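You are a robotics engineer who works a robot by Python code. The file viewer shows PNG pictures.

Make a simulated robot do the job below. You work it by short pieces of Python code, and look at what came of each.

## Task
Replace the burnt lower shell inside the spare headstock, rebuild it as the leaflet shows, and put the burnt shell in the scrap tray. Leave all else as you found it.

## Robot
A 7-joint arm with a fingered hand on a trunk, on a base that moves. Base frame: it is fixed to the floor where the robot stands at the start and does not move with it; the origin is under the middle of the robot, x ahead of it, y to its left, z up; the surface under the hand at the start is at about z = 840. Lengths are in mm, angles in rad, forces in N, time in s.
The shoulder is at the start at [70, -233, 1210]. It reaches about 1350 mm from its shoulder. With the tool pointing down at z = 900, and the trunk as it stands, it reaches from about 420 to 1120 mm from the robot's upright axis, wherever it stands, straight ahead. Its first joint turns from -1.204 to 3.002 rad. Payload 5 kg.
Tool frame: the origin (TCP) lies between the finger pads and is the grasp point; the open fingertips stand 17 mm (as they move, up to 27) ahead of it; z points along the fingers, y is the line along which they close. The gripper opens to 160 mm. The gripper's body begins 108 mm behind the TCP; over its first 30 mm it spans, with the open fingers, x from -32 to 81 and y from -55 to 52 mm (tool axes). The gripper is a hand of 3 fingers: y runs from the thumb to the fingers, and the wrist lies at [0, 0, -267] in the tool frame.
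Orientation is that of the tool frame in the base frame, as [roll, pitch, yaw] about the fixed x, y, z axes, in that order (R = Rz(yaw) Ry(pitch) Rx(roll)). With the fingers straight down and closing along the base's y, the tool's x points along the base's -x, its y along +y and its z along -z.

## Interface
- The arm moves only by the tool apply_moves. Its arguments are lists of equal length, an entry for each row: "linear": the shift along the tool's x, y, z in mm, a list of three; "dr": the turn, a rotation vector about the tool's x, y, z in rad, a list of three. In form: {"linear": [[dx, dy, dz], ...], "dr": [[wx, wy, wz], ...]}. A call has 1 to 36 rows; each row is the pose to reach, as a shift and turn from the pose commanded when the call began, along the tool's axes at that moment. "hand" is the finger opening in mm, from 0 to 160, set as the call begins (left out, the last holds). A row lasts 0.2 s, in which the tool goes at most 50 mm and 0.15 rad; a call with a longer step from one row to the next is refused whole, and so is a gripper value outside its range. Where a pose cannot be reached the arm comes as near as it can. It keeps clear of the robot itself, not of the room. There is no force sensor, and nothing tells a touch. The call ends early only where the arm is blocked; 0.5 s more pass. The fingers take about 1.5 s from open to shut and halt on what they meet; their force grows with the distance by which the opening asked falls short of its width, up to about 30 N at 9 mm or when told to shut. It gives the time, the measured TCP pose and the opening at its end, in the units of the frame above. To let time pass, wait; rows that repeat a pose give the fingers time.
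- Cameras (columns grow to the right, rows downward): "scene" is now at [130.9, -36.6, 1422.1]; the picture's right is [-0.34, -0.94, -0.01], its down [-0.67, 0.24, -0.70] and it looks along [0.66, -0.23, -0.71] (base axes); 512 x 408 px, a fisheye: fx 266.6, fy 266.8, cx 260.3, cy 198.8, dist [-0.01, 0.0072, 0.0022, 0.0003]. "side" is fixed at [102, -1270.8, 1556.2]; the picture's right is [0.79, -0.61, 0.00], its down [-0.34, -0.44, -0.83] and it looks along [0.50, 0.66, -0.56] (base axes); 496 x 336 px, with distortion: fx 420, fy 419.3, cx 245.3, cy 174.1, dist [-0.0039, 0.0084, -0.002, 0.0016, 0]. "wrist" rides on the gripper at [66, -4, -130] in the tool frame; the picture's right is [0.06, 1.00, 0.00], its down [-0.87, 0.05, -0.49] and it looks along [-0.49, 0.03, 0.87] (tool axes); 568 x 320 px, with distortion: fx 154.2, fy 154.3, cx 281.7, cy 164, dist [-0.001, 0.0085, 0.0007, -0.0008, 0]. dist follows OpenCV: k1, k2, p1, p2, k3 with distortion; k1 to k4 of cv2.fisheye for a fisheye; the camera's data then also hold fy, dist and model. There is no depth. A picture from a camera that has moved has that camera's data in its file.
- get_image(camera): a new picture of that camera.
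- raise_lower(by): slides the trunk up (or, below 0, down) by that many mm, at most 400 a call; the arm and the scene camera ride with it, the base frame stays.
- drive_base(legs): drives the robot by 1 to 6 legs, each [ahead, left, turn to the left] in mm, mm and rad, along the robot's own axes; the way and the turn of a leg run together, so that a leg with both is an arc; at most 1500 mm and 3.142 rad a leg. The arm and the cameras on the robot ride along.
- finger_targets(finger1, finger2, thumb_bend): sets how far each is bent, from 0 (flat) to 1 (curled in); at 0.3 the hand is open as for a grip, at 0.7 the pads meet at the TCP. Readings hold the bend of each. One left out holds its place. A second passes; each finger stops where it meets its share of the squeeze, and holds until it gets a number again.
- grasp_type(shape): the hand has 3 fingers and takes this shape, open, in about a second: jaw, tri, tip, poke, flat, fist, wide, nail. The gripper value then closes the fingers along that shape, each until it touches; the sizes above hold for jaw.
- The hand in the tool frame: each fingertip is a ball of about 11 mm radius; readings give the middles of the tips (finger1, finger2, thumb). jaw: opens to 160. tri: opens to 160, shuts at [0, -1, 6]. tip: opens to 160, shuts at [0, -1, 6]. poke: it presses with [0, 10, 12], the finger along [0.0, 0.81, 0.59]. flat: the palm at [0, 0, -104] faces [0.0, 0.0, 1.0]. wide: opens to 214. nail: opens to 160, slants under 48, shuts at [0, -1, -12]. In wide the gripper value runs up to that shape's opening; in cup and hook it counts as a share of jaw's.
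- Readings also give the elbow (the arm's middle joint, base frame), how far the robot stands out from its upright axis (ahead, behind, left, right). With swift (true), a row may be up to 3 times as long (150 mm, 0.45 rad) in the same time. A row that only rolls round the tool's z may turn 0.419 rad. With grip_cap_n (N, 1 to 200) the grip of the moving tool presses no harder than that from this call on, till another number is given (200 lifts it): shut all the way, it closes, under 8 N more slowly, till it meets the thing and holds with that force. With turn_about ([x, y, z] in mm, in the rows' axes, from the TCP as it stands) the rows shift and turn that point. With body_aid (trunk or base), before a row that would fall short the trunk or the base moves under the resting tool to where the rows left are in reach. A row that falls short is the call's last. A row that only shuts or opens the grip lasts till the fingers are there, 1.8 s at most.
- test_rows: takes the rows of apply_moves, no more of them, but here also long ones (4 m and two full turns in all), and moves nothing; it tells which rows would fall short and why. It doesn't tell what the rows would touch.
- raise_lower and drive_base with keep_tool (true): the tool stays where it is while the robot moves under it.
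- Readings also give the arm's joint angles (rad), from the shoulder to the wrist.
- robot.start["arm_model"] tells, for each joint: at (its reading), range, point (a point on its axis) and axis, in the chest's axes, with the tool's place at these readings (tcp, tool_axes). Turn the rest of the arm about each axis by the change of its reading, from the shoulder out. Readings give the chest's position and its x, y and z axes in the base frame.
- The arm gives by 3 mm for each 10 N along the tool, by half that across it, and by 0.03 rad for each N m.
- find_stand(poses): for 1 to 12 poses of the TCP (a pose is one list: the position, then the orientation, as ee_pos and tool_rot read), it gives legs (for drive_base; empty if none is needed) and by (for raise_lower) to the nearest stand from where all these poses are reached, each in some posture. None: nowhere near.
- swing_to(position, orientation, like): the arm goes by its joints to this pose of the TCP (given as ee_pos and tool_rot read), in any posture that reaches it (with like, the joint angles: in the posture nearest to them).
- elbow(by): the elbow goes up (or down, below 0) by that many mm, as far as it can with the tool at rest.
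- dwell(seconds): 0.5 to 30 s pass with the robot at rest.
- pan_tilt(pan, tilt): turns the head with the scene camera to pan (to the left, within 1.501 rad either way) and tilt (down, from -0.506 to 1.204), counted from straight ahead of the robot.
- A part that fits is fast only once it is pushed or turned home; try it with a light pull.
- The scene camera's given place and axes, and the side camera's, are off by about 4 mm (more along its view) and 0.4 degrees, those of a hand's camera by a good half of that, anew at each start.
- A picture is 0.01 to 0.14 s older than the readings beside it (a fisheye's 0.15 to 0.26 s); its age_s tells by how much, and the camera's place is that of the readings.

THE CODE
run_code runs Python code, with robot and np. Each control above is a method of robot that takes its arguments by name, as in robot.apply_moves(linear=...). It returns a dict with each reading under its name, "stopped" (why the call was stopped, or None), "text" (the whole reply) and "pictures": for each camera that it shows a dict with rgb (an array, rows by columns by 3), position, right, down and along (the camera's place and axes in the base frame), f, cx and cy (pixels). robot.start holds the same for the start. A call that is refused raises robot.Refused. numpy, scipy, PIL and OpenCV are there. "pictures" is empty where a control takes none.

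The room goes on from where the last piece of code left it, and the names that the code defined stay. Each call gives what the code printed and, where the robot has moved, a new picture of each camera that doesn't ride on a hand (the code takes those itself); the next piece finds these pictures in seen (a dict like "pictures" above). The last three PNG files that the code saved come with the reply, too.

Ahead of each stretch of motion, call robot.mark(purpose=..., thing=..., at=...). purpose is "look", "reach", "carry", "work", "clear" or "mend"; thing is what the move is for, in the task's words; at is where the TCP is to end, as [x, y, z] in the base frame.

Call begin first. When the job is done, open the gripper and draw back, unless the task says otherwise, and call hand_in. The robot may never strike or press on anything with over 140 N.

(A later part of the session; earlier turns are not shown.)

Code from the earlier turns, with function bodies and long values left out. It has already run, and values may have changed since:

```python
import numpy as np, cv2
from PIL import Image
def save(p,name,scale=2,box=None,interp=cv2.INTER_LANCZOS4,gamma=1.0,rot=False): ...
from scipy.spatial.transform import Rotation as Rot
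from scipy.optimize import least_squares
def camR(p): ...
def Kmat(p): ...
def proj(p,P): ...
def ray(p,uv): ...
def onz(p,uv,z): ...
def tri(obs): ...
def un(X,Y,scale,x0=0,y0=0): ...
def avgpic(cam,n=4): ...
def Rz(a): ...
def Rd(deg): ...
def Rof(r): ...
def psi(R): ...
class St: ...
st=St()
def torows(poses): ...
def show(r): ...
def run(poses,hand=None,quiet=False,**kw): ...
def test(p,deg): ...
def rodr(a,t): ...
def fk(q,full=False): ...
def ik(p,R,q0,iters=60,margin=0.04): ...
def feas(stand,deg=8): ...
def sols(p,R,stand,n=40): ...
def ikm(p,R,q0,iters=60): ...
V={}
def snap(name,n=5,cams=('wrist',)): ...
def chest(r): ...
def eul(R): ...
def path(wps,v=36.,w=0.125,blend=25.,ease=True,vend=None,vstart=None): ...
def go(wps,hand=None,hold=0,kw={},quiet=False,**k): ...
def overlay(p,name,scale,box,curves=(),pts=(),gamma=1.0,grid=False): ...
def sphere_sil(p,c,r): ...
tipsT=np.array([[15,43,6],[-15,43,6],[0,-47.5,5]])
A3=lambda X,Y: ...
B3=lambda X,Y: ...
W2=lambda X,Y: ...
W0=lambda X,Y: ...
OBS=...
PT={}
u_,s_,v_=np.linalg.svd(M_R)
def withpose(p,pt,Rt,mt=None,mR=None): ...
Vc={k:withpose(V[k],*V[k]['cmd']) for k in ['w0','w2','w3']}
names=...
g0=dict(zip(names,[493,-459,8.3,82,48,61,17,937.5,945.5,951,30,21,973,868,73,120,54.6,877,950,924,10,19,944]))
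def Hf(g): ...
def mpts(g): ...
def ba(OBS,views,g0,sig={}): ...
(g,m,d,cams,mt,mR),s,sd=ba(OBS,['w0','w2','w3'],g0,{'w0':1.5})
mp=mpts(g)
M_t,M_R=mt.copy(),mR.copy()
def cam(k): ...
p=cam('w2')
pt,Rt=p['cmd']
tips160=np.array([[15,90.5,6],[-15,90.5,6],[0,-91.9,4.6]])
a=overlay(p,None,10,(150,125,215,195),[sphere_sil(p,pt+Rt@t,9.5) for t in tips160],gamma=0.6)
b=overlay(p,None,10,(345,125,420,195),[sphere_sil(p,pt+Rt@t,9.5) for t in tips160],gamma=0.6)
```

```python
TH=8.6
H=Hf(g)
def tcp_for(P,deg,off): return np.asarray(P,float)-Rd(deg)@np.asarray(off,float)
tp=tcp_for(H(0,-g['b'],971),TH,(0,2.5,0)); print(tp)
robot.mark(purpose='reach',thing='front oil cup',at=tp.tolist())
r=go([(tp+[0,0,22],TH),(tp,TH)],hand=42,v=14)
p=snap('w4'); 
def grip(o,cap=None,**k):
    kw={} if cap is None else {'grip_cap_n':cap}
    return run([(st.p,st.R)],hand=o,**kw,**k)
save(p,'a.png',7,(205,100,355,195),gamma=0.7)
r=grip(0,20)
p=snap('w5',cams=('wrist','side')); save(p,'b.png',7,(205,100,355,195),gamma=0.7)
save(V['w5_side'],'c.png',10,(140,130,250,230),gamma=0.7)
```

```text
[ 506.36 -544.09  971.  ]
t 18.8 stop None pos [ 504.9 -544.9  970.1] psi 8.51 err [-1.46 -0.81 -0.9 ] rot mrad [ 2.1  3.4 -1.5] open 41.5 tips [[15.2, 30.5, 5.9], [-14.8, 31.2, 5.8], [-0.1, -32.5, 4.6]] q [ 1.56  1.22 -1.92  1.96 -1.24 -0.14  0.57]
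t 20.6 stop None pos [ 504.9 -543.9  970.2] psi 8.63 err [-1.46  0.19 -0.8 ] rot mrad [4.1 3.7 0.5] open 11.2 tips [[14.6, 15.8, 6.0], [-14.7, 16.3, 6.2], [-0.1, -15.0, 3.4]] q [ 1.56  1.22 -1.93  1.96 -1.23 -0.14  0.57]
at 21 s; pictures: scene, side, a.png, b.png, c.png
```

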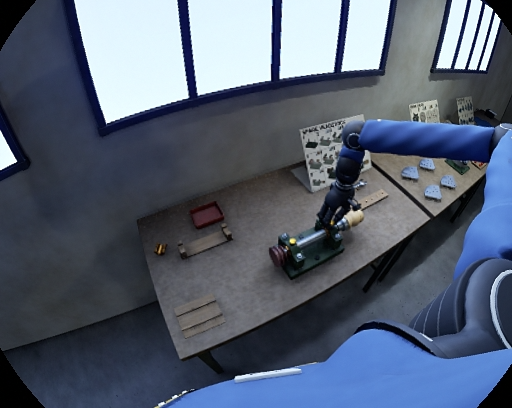

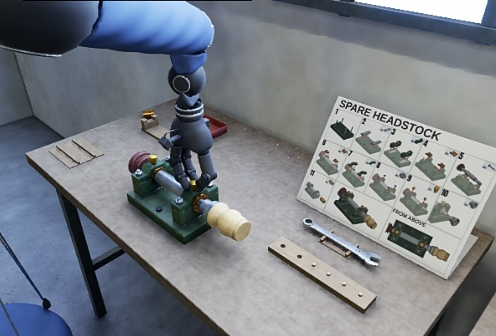

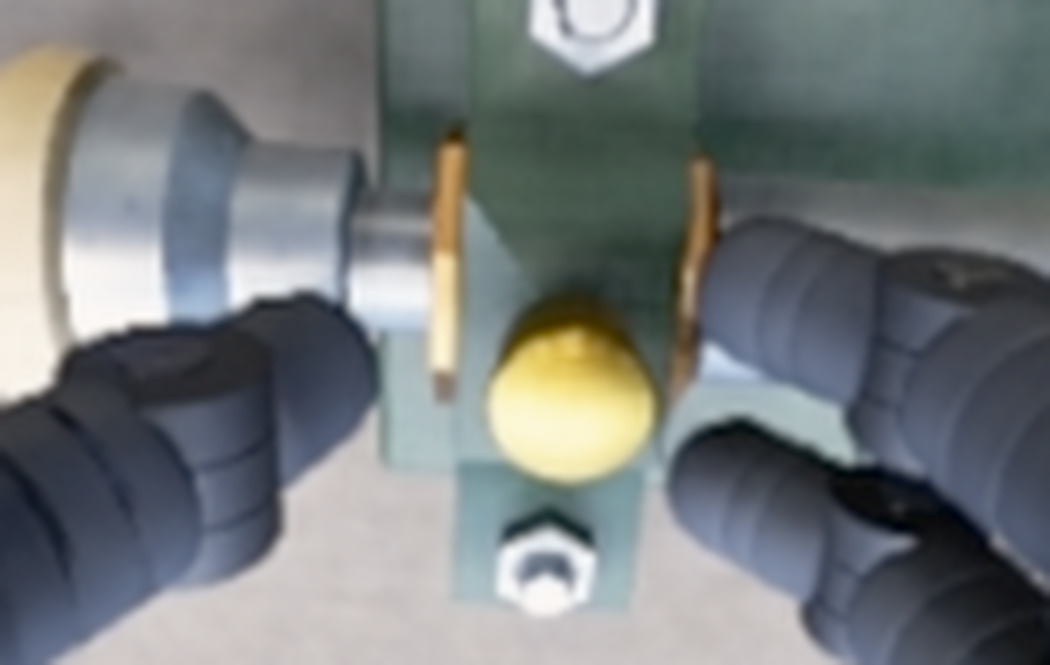

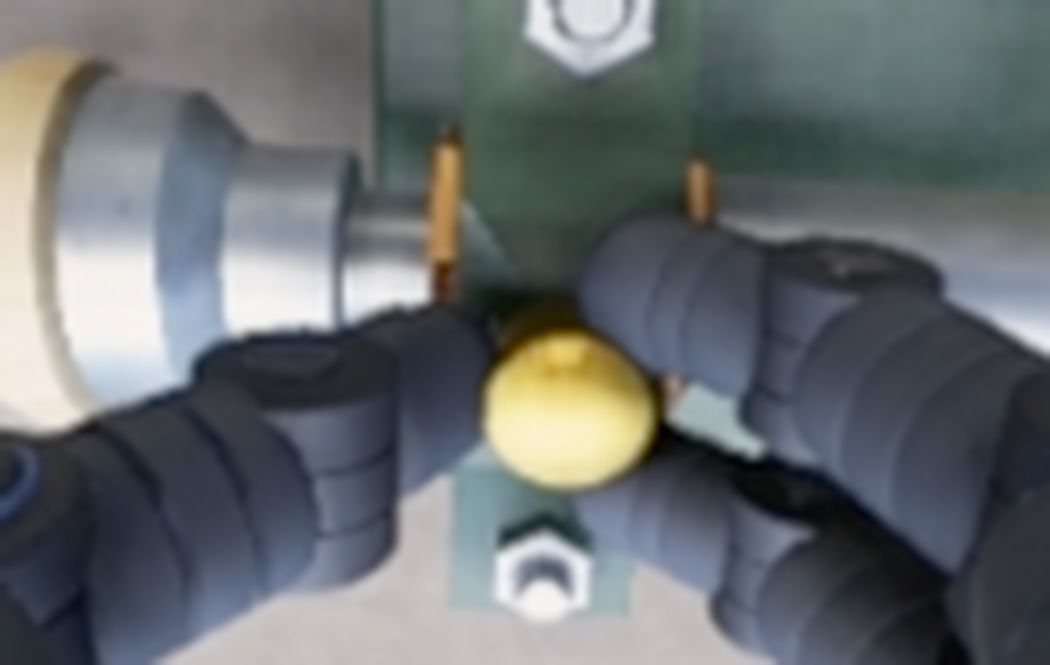

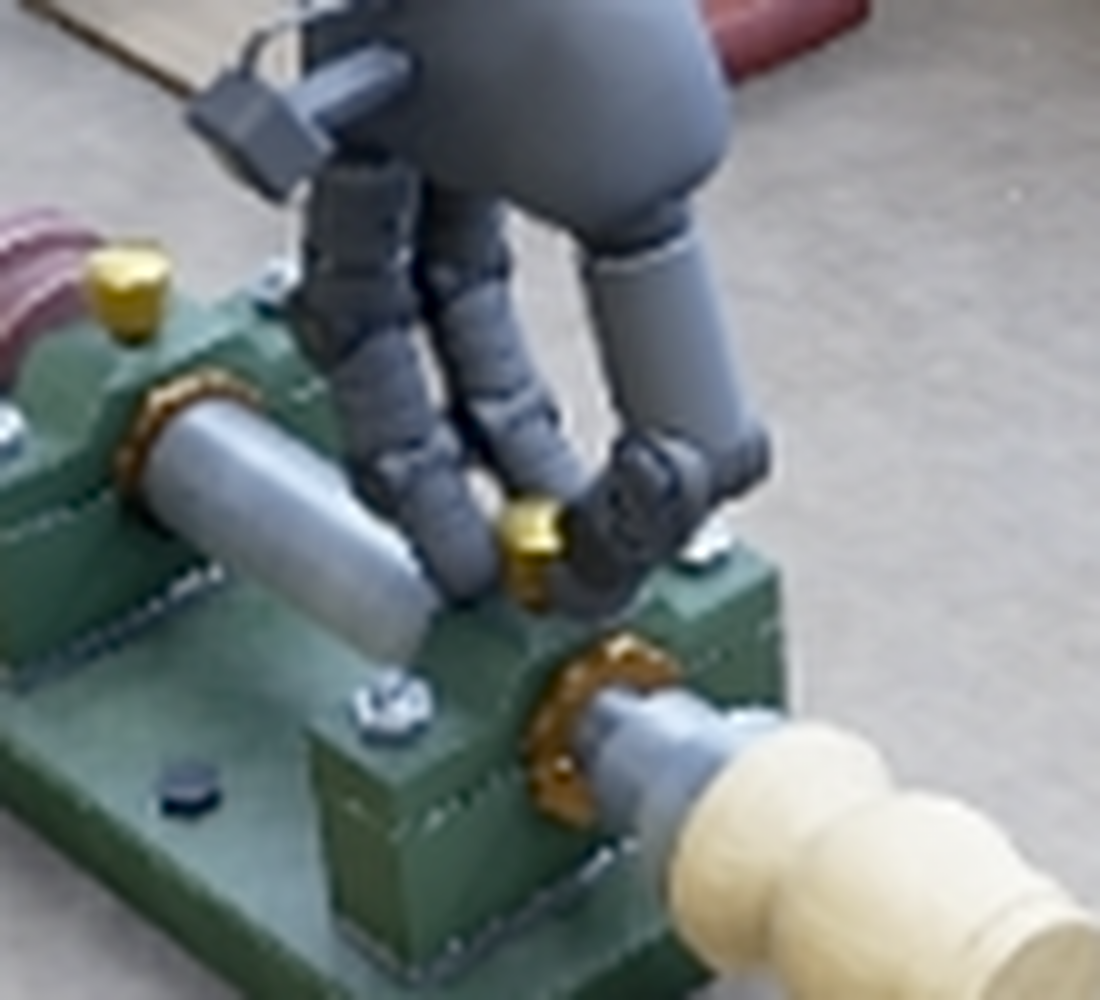

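```python
robot.mark(purpose='work',thing='pull the front oil cup out',at=(tp+[0,0,8]).tolist())
cupgrip2=tp.copy()
r=run([(tp+[0,0,z],Rd(TH)) for z in (2,4,6,8)])
p=snap('w6',cams=('wrist','side')); save(p,'b.png',7,(205,100,355,195),gamma=0.7)
save(V['w6_side'],'c.png',10,(140,130,250,230),gamma=0.7)
```

```text
t 21.7 stop None pos [ 504.5 -543.4  978.6] psi 8.51 err [-1.86  0.69 -0.4 ] rot mrad [ 2.4  1.4 -1.5] open 10.9 tips [[14.6, 15.8, 6.0], [-14.7, 16.3, 6.2], [-0.1, -15.0, 3.4]] q [ 1.57  1.22 -1.92  1.97 -1.25 -0.14  0.58]
at 22 s; pictures: scene, side, b.png, c.png
```

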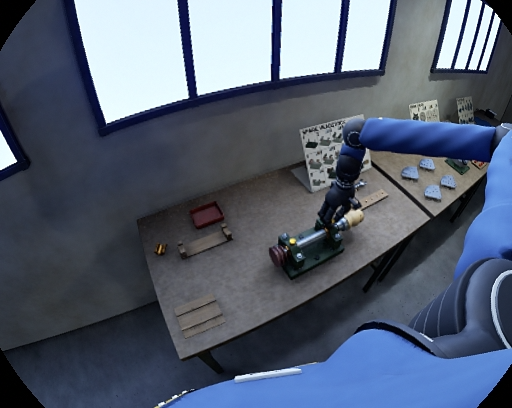

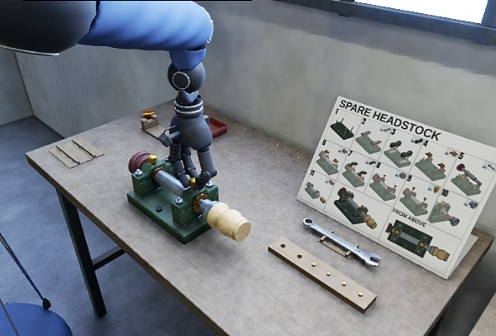

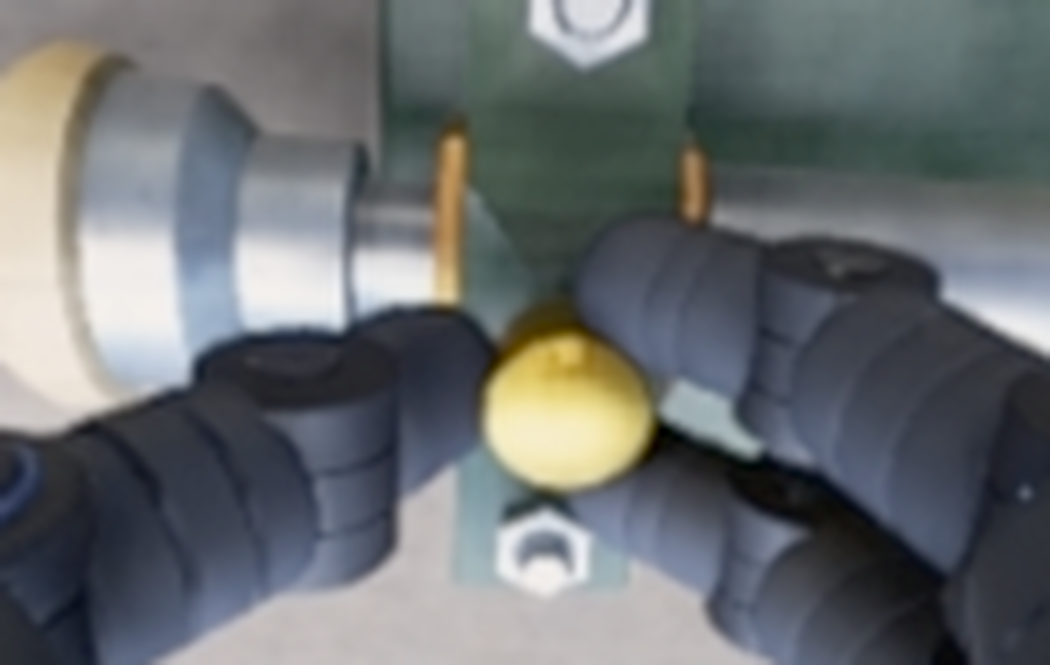

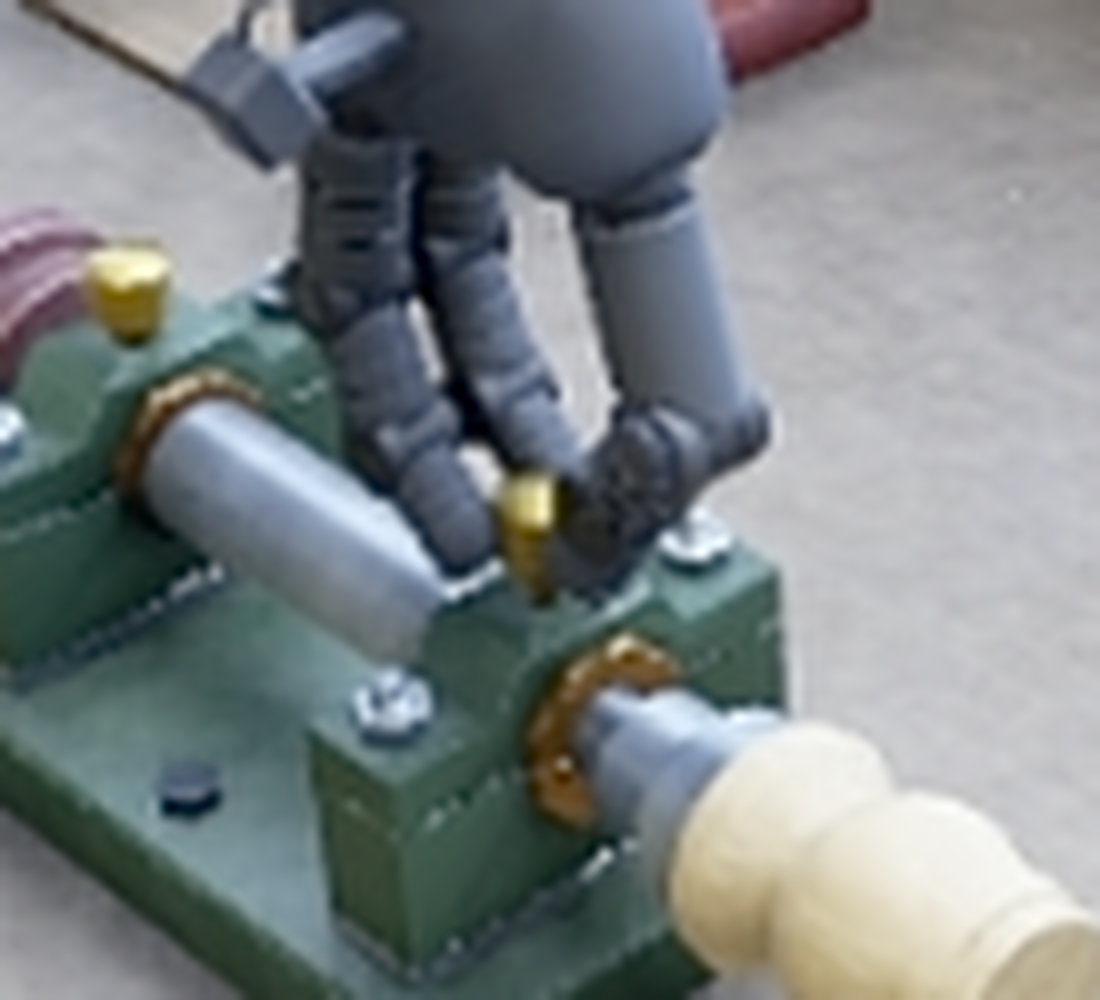

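```python
def blob(p,uv,rad=4,dark=True,ch=None):
    im=p['rgb'].astype(float); im=im.mean(2) if ch is None else im@np.array(ch)
    u,v=uv
    for it in range(5):
        x0,y0=int(round(u)),int(round(v)); R_=int(rad+3)
        ys,xs=np.mgrid[y0-R_:y0+R_+1,x0-R_:x0+R_+1]; sub=im[ys,xs]; rr=np.hypot(xs-u,ys-v)
        bg=np.median(sub[(rr>rad)&(rr<rad+2)])
        wv=np.clip((bg-sub) if dark else (sub-bg),0,None)*(rr<=rad); wv=np.clip(wv-0.2*wv.max(),0,None)
        u,v=(wv*xs).sum()/wv.sum(),(wv*ys).sum()/wv.sum()
    return (u,v)
OB2={'hole1':[('w0',blob(V['w0'],un(738,343,2.5))),('w3',blob(V['w3'],un(417,377,2.5),5)),('w2',blob(V['w2'],un(528,351,2.5))),('w1',blob(V['w1'],un(748,345,2.5),2))],
'hole2':[('w0',blob(V['w0'],un(685,348,2.5))),('w3',blob(V['w3'],un(352,374,2.5),5))]}
cams['w1']=withpose(V['w1'],V['w1']['ee'],V['w1']['R'])
for k,o in OB2.items(): 
    P,e=tri([(cams[n],uv) for n,uv in o]); PT[k]=P; print(k,P,e)
hp=PT['hole2']
tp=tcp_for([hp[0],hp[1],hp[2]+55],-81.4,(0.2,4,0)); print(tp)
robot.mark(purpose='carry',thing='front oil cup to the rack',at=(tp-[0,0,33]).tolist())
r=go([(cupgrip2+[0,0,55],TH),((590,-640,1020),-25),(tp+[0,0,50],-81.4),(tp,-81.4)],blend=30)
p=snap('w7',cams=('wrist','side')); save(p,'a.png',2.5)
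save(p,'b.png',7,(205,80,355,195),gamma=0.8)
save(V['w7_side'],'c.png',8,(250,180,390,320),gamma=0.8)
```

```text
hole1 [ 617.78 -747.55  857.66] [[-0.1, 0.1], [-0.1, -0.2], [0.1, -0.0], [0.0, 0.0]]
hole2 [ 624.99 -796.8   857.88] [[0.0, 0.1], [-0.0, -0.1]]
[ 621.06 -797.59  912.88]
t 25.8 stop None pos [ 621.5 -797.4  913.2] psi -81.45 err [0.44 0.19 0.32] rot mrad [ 5.4  4.4 -0.9] open 10.8 tips [[14.4, 15.1, 5.7], [-14.7, 16.3, 6.2], [-0.1, -15.0, 3.4]] q [ 1.43  1.16 -1.85  1.25 -1.16  0.07  1.54]
at 26 s; pictures: scene, side, a.png, b.png, c.png
```

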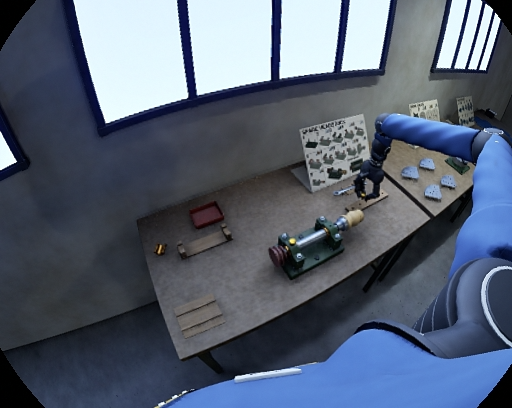

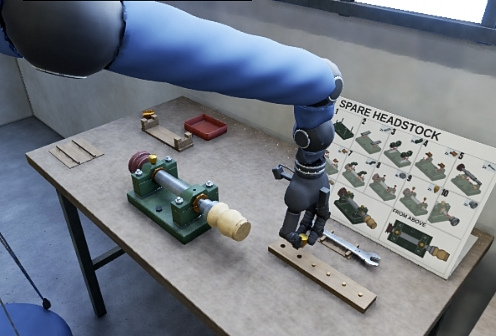

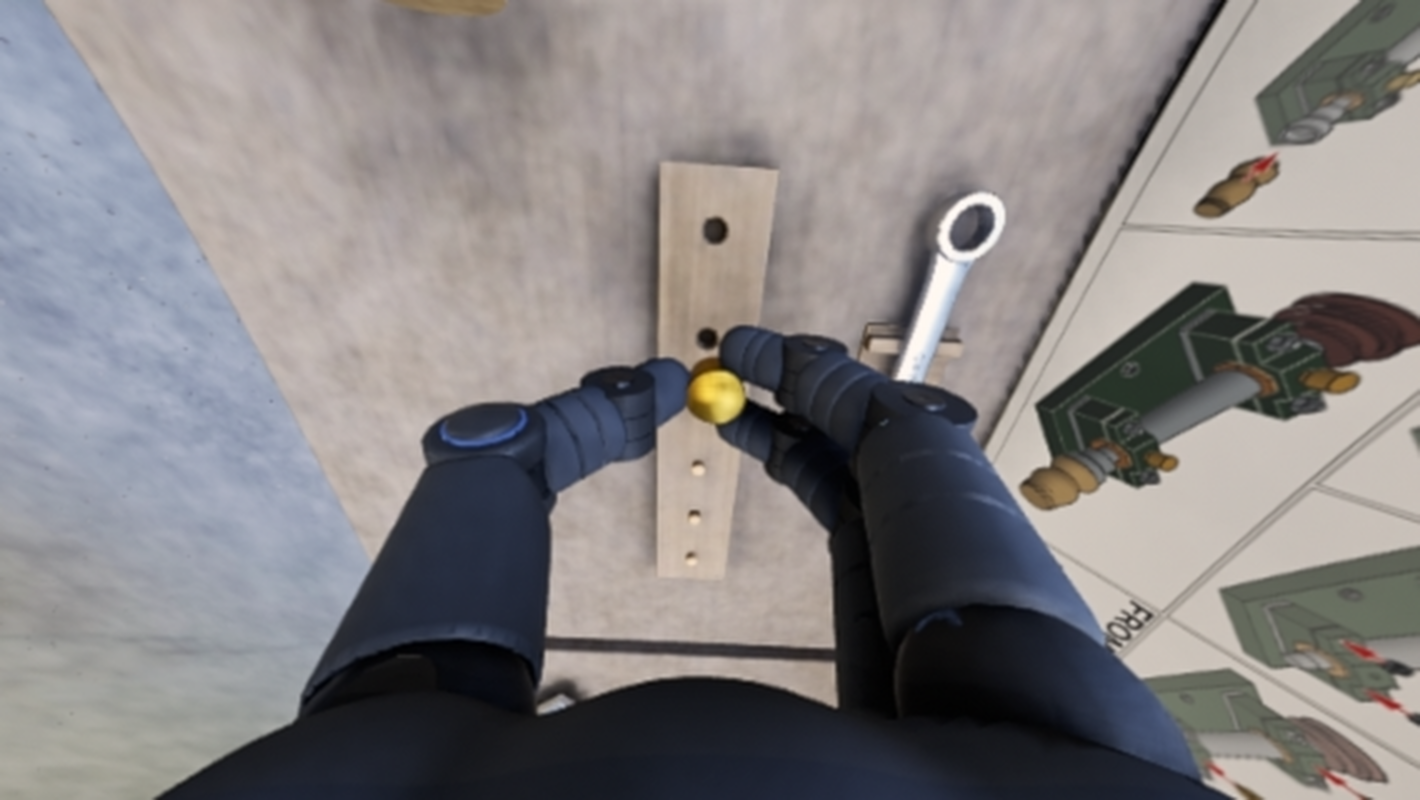

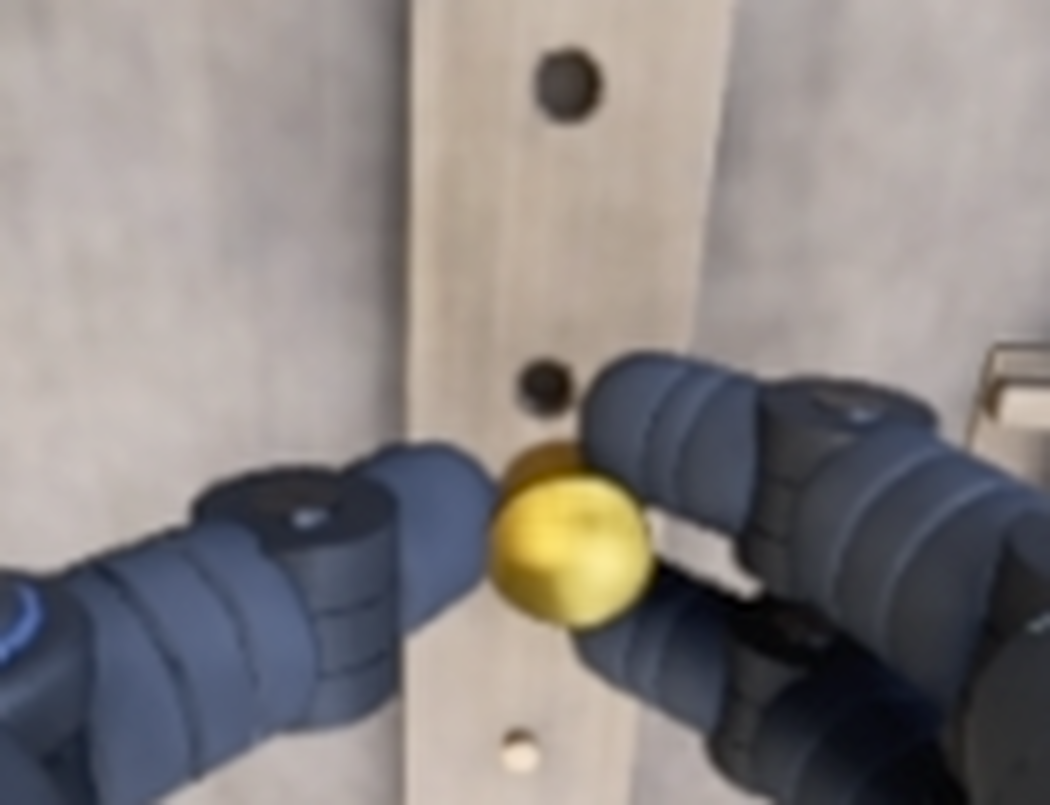

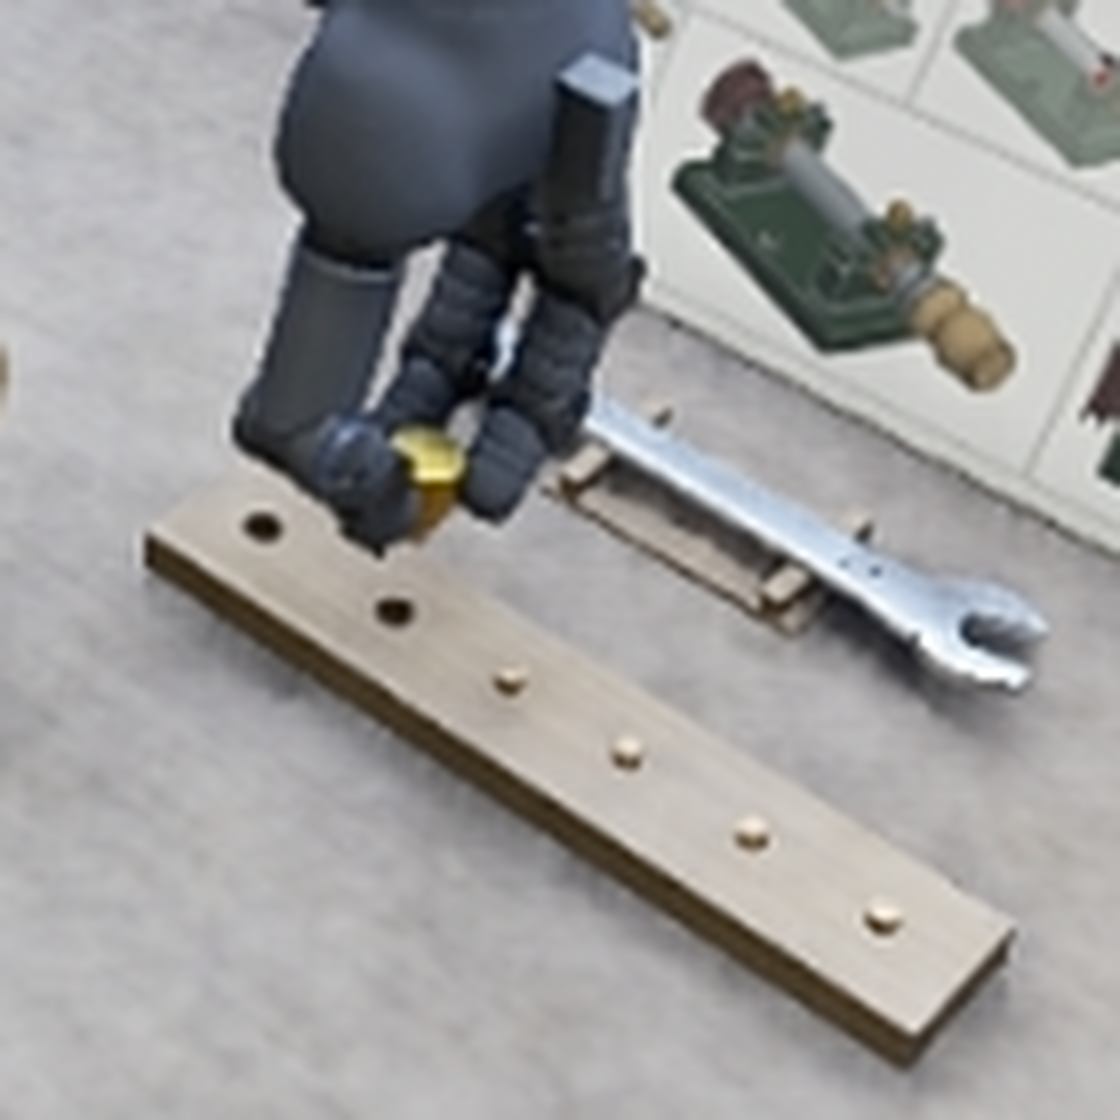

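```python
ZT=842.
def uvz(P): 
    P=np.asarray(P,float); return (P-H(0,0,0))@Rz(np.radians(TH))
print('hole1',uvz(PT['hole1']),'hole2',uvz(PT['hole2']))
for nm,P in [('ring',(731,-724,860)),('new',(689,101,860)),('tray',(797,-118,864)),('tabc',(247,107,842)),('tabc2',(894,202,842)),('slatA',(312.8,72,842)),('slatC',(449.6,-57,842))]: print(nm,uvz(np.array(P,float)))
print('tab edge',uvz(onz(cams['w1'],un(510,200,2.5),842)),'leaf',uvz(onz(cams['w0'],un(829,478,2.5),842)),'cradle',uvz(onz(cams['w1'],un(1045,410,2.5),842)),uvz(onz(cams['w1'],un(1185,372,2.5),842)))
BOX=[(-80,80,-130,130,842,875),(-68,68,-110,110,870,980),(-42,42,-275,175,880,966),(55,108,-555,-275,842,866),(160,225,-520,-275,842,872),(245,420,-620,-230,842,1100),(170,280,290,510,842,900),(290,410,210,360,842,875),(240,320,490,560,842,875),(-110,25,390,560,842,856)]
def validmask(p,extra=()):
    im=p['rgb'].astype(np.float32); gray=im.mean(2)
    bad=(gray<85)|((im.max(2)-im.min(2))>45)|(im[...,2]>im[...,0]+6)
    bad=bad.astype(np.uint8)
    Rcam=camR(p)
    for b in list(BOX)+list(extra):
        gs=[np.linspace(b[0],b[1],5),np.linspace(b[2],b[3],7),np.linspace(b[4],b[5],3)]
        P=np.array([H(u,v,z) for u in gs[0] for v in gs[1] for z in gs[2]])
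        X=(P-p['position'])@Rcam.T; ok=(X[:,2]>10)&(np.hypot(X[:,0],X[:,1])/np.maximum(X[:,2],1e-3)<2.6)
        if ok.sum()>=3:
            uv=proj(p,P[ok]); cv2.fillConvexPoly(bad,cv2.convexHull(np.round(uv).astype(np.int32)),1)
    return cv2.dilate(bad,np.ones((7,7),np.uint8))==0
RES=1.5; UU,VV=np.meshgrid(np.arange(-150,380,RES),np.arange(-610,560,RES))
def ortho(p,z=None,maxd=480):
    z=ZT if z is None else z
    P=H(0,0,0)+np.c_[UU.ravel(),VV.ravel(),np.full(UU.size,z)]@Rz(np.radians(TH)).T
    X=(P-p['position'])@camR(p).T; ok=(X[:,2]>10)&(np.hypot(X[:,0],X[:,1])/np.maximum(X[:,2],1e-3)<2.1)&(np.linalg.norm(X,axis=1)<maxd)
    uv=np.full((len(P),2),-100.); uv[ok]=proj(p,P[ok])
    mx=uv[:,0].reshape(UU.shape).astype(np.float32); my=uv[:,1].reshape(UU.shape).astype(np.float32)
    gray=np.log(p['rgb'].astype(np.float32).mean(2)+5)
    I=cv2.remap(gray,mx,my,cv2.INTER_CUBIC); Mk=cv2.remap(validmask(p).astype(np.float32),mx,my,cv2.INTER_LINEAR)>0.99
    Mf=Mk.astype(np.float32)
    nb=lambda s:cv2.GaussianBlur(I*Mf,(0,0),s)/(cv2.GaussianBlur(Mf,(0,0),s)+1e-6)
    return (nb(1.2)-nb(5))*Mf,Mk
cams={k:withpose(V[k],*V[k]['cmd']) for k in ['w0','w2','w3','w4','w6','w7']}
OR={k:ortho(cams[k]) for k in cams}
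Image.fromarray(np.hstack([np.clip(128+OR[k][0]*3000,0,255).astype(np.uint8) for k in ['w0','w2','w3','w7']])).save('a.png')
```

```text
hole1 [  79.71 -305.08  857.66] hole2 [  79.47 -354.86  857.88]
ring [ 195.18 -298.73  860.  ]
new [277.02 523.27 860.  ]
tray [351.06 290.58 864.  ]
tabc [-159.11  595.3   842.  ]
tabc2 [494.82 592.48 842.  ]
slatA [-99.29 550.85 842.  ]
slatC [ 16.68 402.85 842.  ]
tab edge [-168.45 -644.12  842.  ] leaf [ 266.04 -201.83  842.  ] cradle [264.36 257.7  842.  ] [204.29 472.48 842.  ]
at 26 s; pictures: a.png
```

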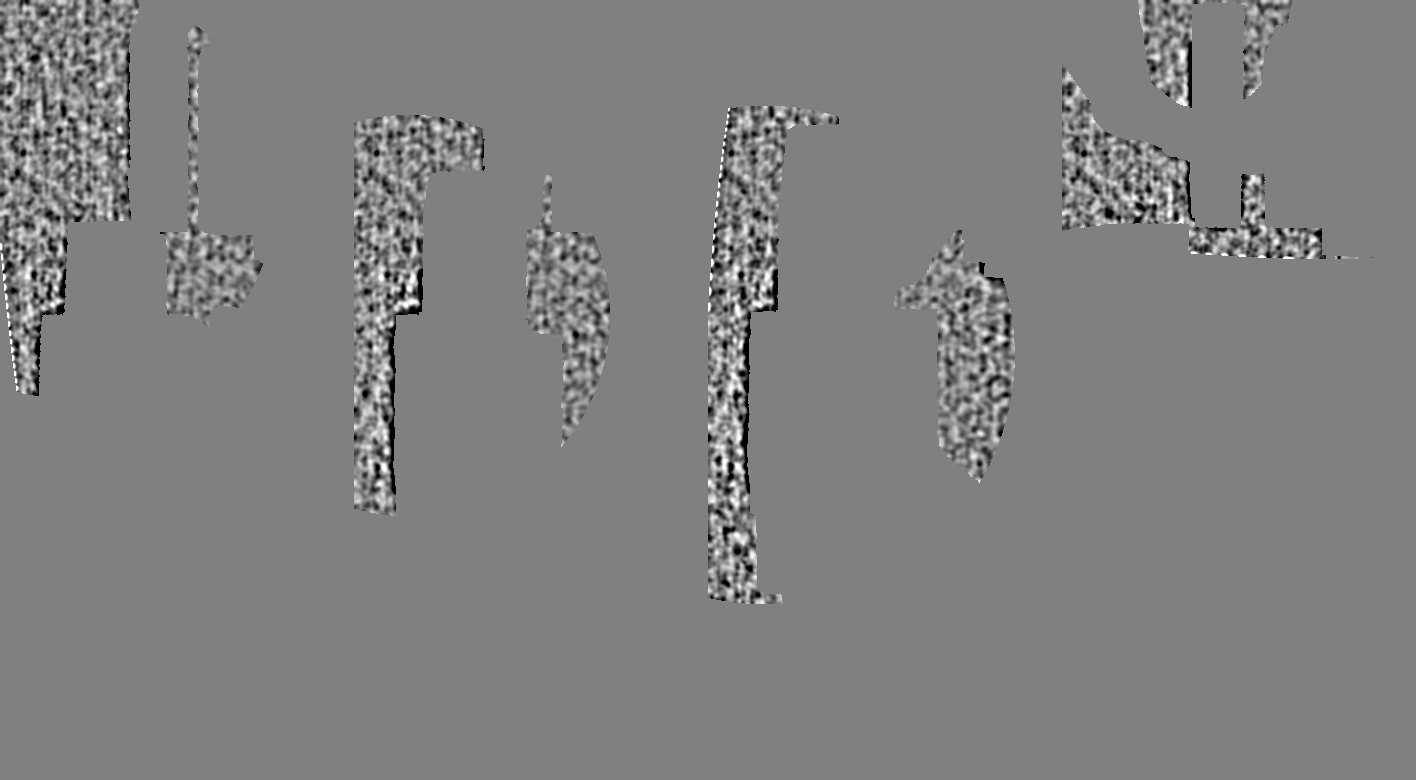

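```python
def Pw(i,j,z=None): return H(UU[0,0]+j*RES,VV[0,0]+i*RES,ZT if z is None else z)
def match(A,B,half=11,step=12,sr=4,thr=0.7):
    (Ia,Ma),(Ib,Mb)=A,B; out=[]
    both=cv2.erode((Ma&Mb).astype(np.uint8),np.ones((3,3),np.uint8)).astype(np.float32)
    ny,nx=Ia.shape
    for i in range(half+sr,ny-half-sr,step):
        for j in range(half+sr,nx-half-sr,step):
            m=both[i-half:i+half+1,j-half:j+half+1]
            if m.mean()<0.8: continue
            a=Ia[i-half:i+half+1,j-half:j+half+1]; b=Ib[i-half-sr:i+half+sr+1,j-half-sr:j+half+sr+1]
            c=cv2.matchTemplate(b,a*m,cv2.TM_CCOEFF_NORMED); y,x=np.unravel_index(c.argmax(),c.shape)
            if c[y,x]<thr or y in (0,2*sr) or x in (0,2*sr): continue
            dy=.5*(c[y-1,x]-c[y+1,x])/(c[y-1,x]-2*c[y,x]+c[y+1,x]); dx=.5*(c[y,x-1]-c[y,x+1])/(c[y,x-1]-2*c[y,x]+c[y,x+1])
            out.append((i,j,i+y-sr+dy,j+x-sr+dx,c[y,x]))
    return np.array(out).reshape(-1,5)
import itertools
def pairmatches(cams,OR,pairs):
    PM={}
    for a,b in pairs:
        mm=match(OR[a],OR[b])
        if len(mm)<2: continue
        ua=proj(cams[a],np.array([Pw(i,j) for i,j in mm[:,:2]])); ub=proj(cams[b],np.array([Pw(i,j) for i,j in mm[:,2:4]]))
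        PM[(a,b)]=(ua,ub); print(a,b,len(mm),((mm[:,2:4]-mm[:,:2])*RES).mean(0)[::-1],((mm[:,2:4]-mm[:,:2])*RES).std(0)[::-1],mm[:,4].mean().round(2))
    return PM
PM=pairmatches(cams,OR,itertools.combinations(cams,2))
save(V['w7'],'a.png',8,(250,55,420,240),gamma=1.2)
save(V['w3'],'b.png',8,(15,115,200,205),gamma=1.2)
save(V['w0'],'c.png',11,(190,115,320,195),gamma=1.2)
```

```text
w0 w2 113 [-0.79  0.45] [0.47 0.44] 0.93
w0 w3 70 [-0.25  0.41] [0.54 0.4 ] 0.9
w0 w4 62 [1.2  2.03] [0.38 0.48] 0.88
w0 w6 61 [1.34 0.69] [0.51 0.62] 0.89
w0 w7 72 [-2.82  0.24] [0.89 0.54] 0.91
w2 w3 101 [ 0.59 -0.18] [0.51 0.44] 0.89
w2 w4 85 [2.05 0.9 ] [0.63 1.06] 0.88
w2 w6 84 [2.15 0.22] [0.6 0.4] 0.89
w2 w7 39 [-1.65  0.  ] [1.23 0.54] 0.92
w3 w4 141 [1.18 0.82] [0.79 1.18] 0.93
w3 w6 142 [1.7  0.46] [0.43 0.56] 0.94
w3 w7 24 [-2.2  -0.18] [0.37 0.52] 0.91
w4 w6 148 [ 0.59 -0.33] [0.74 1.  ] 0.94
w4 w7 20 [-3.7  -1.66] [0.37 0.39] 0.9
w6 w7 20 [-3.79 -0.19] [0.54 0.57] 0.9
at 26 s; pictures: a.png, b.png, c.png
```

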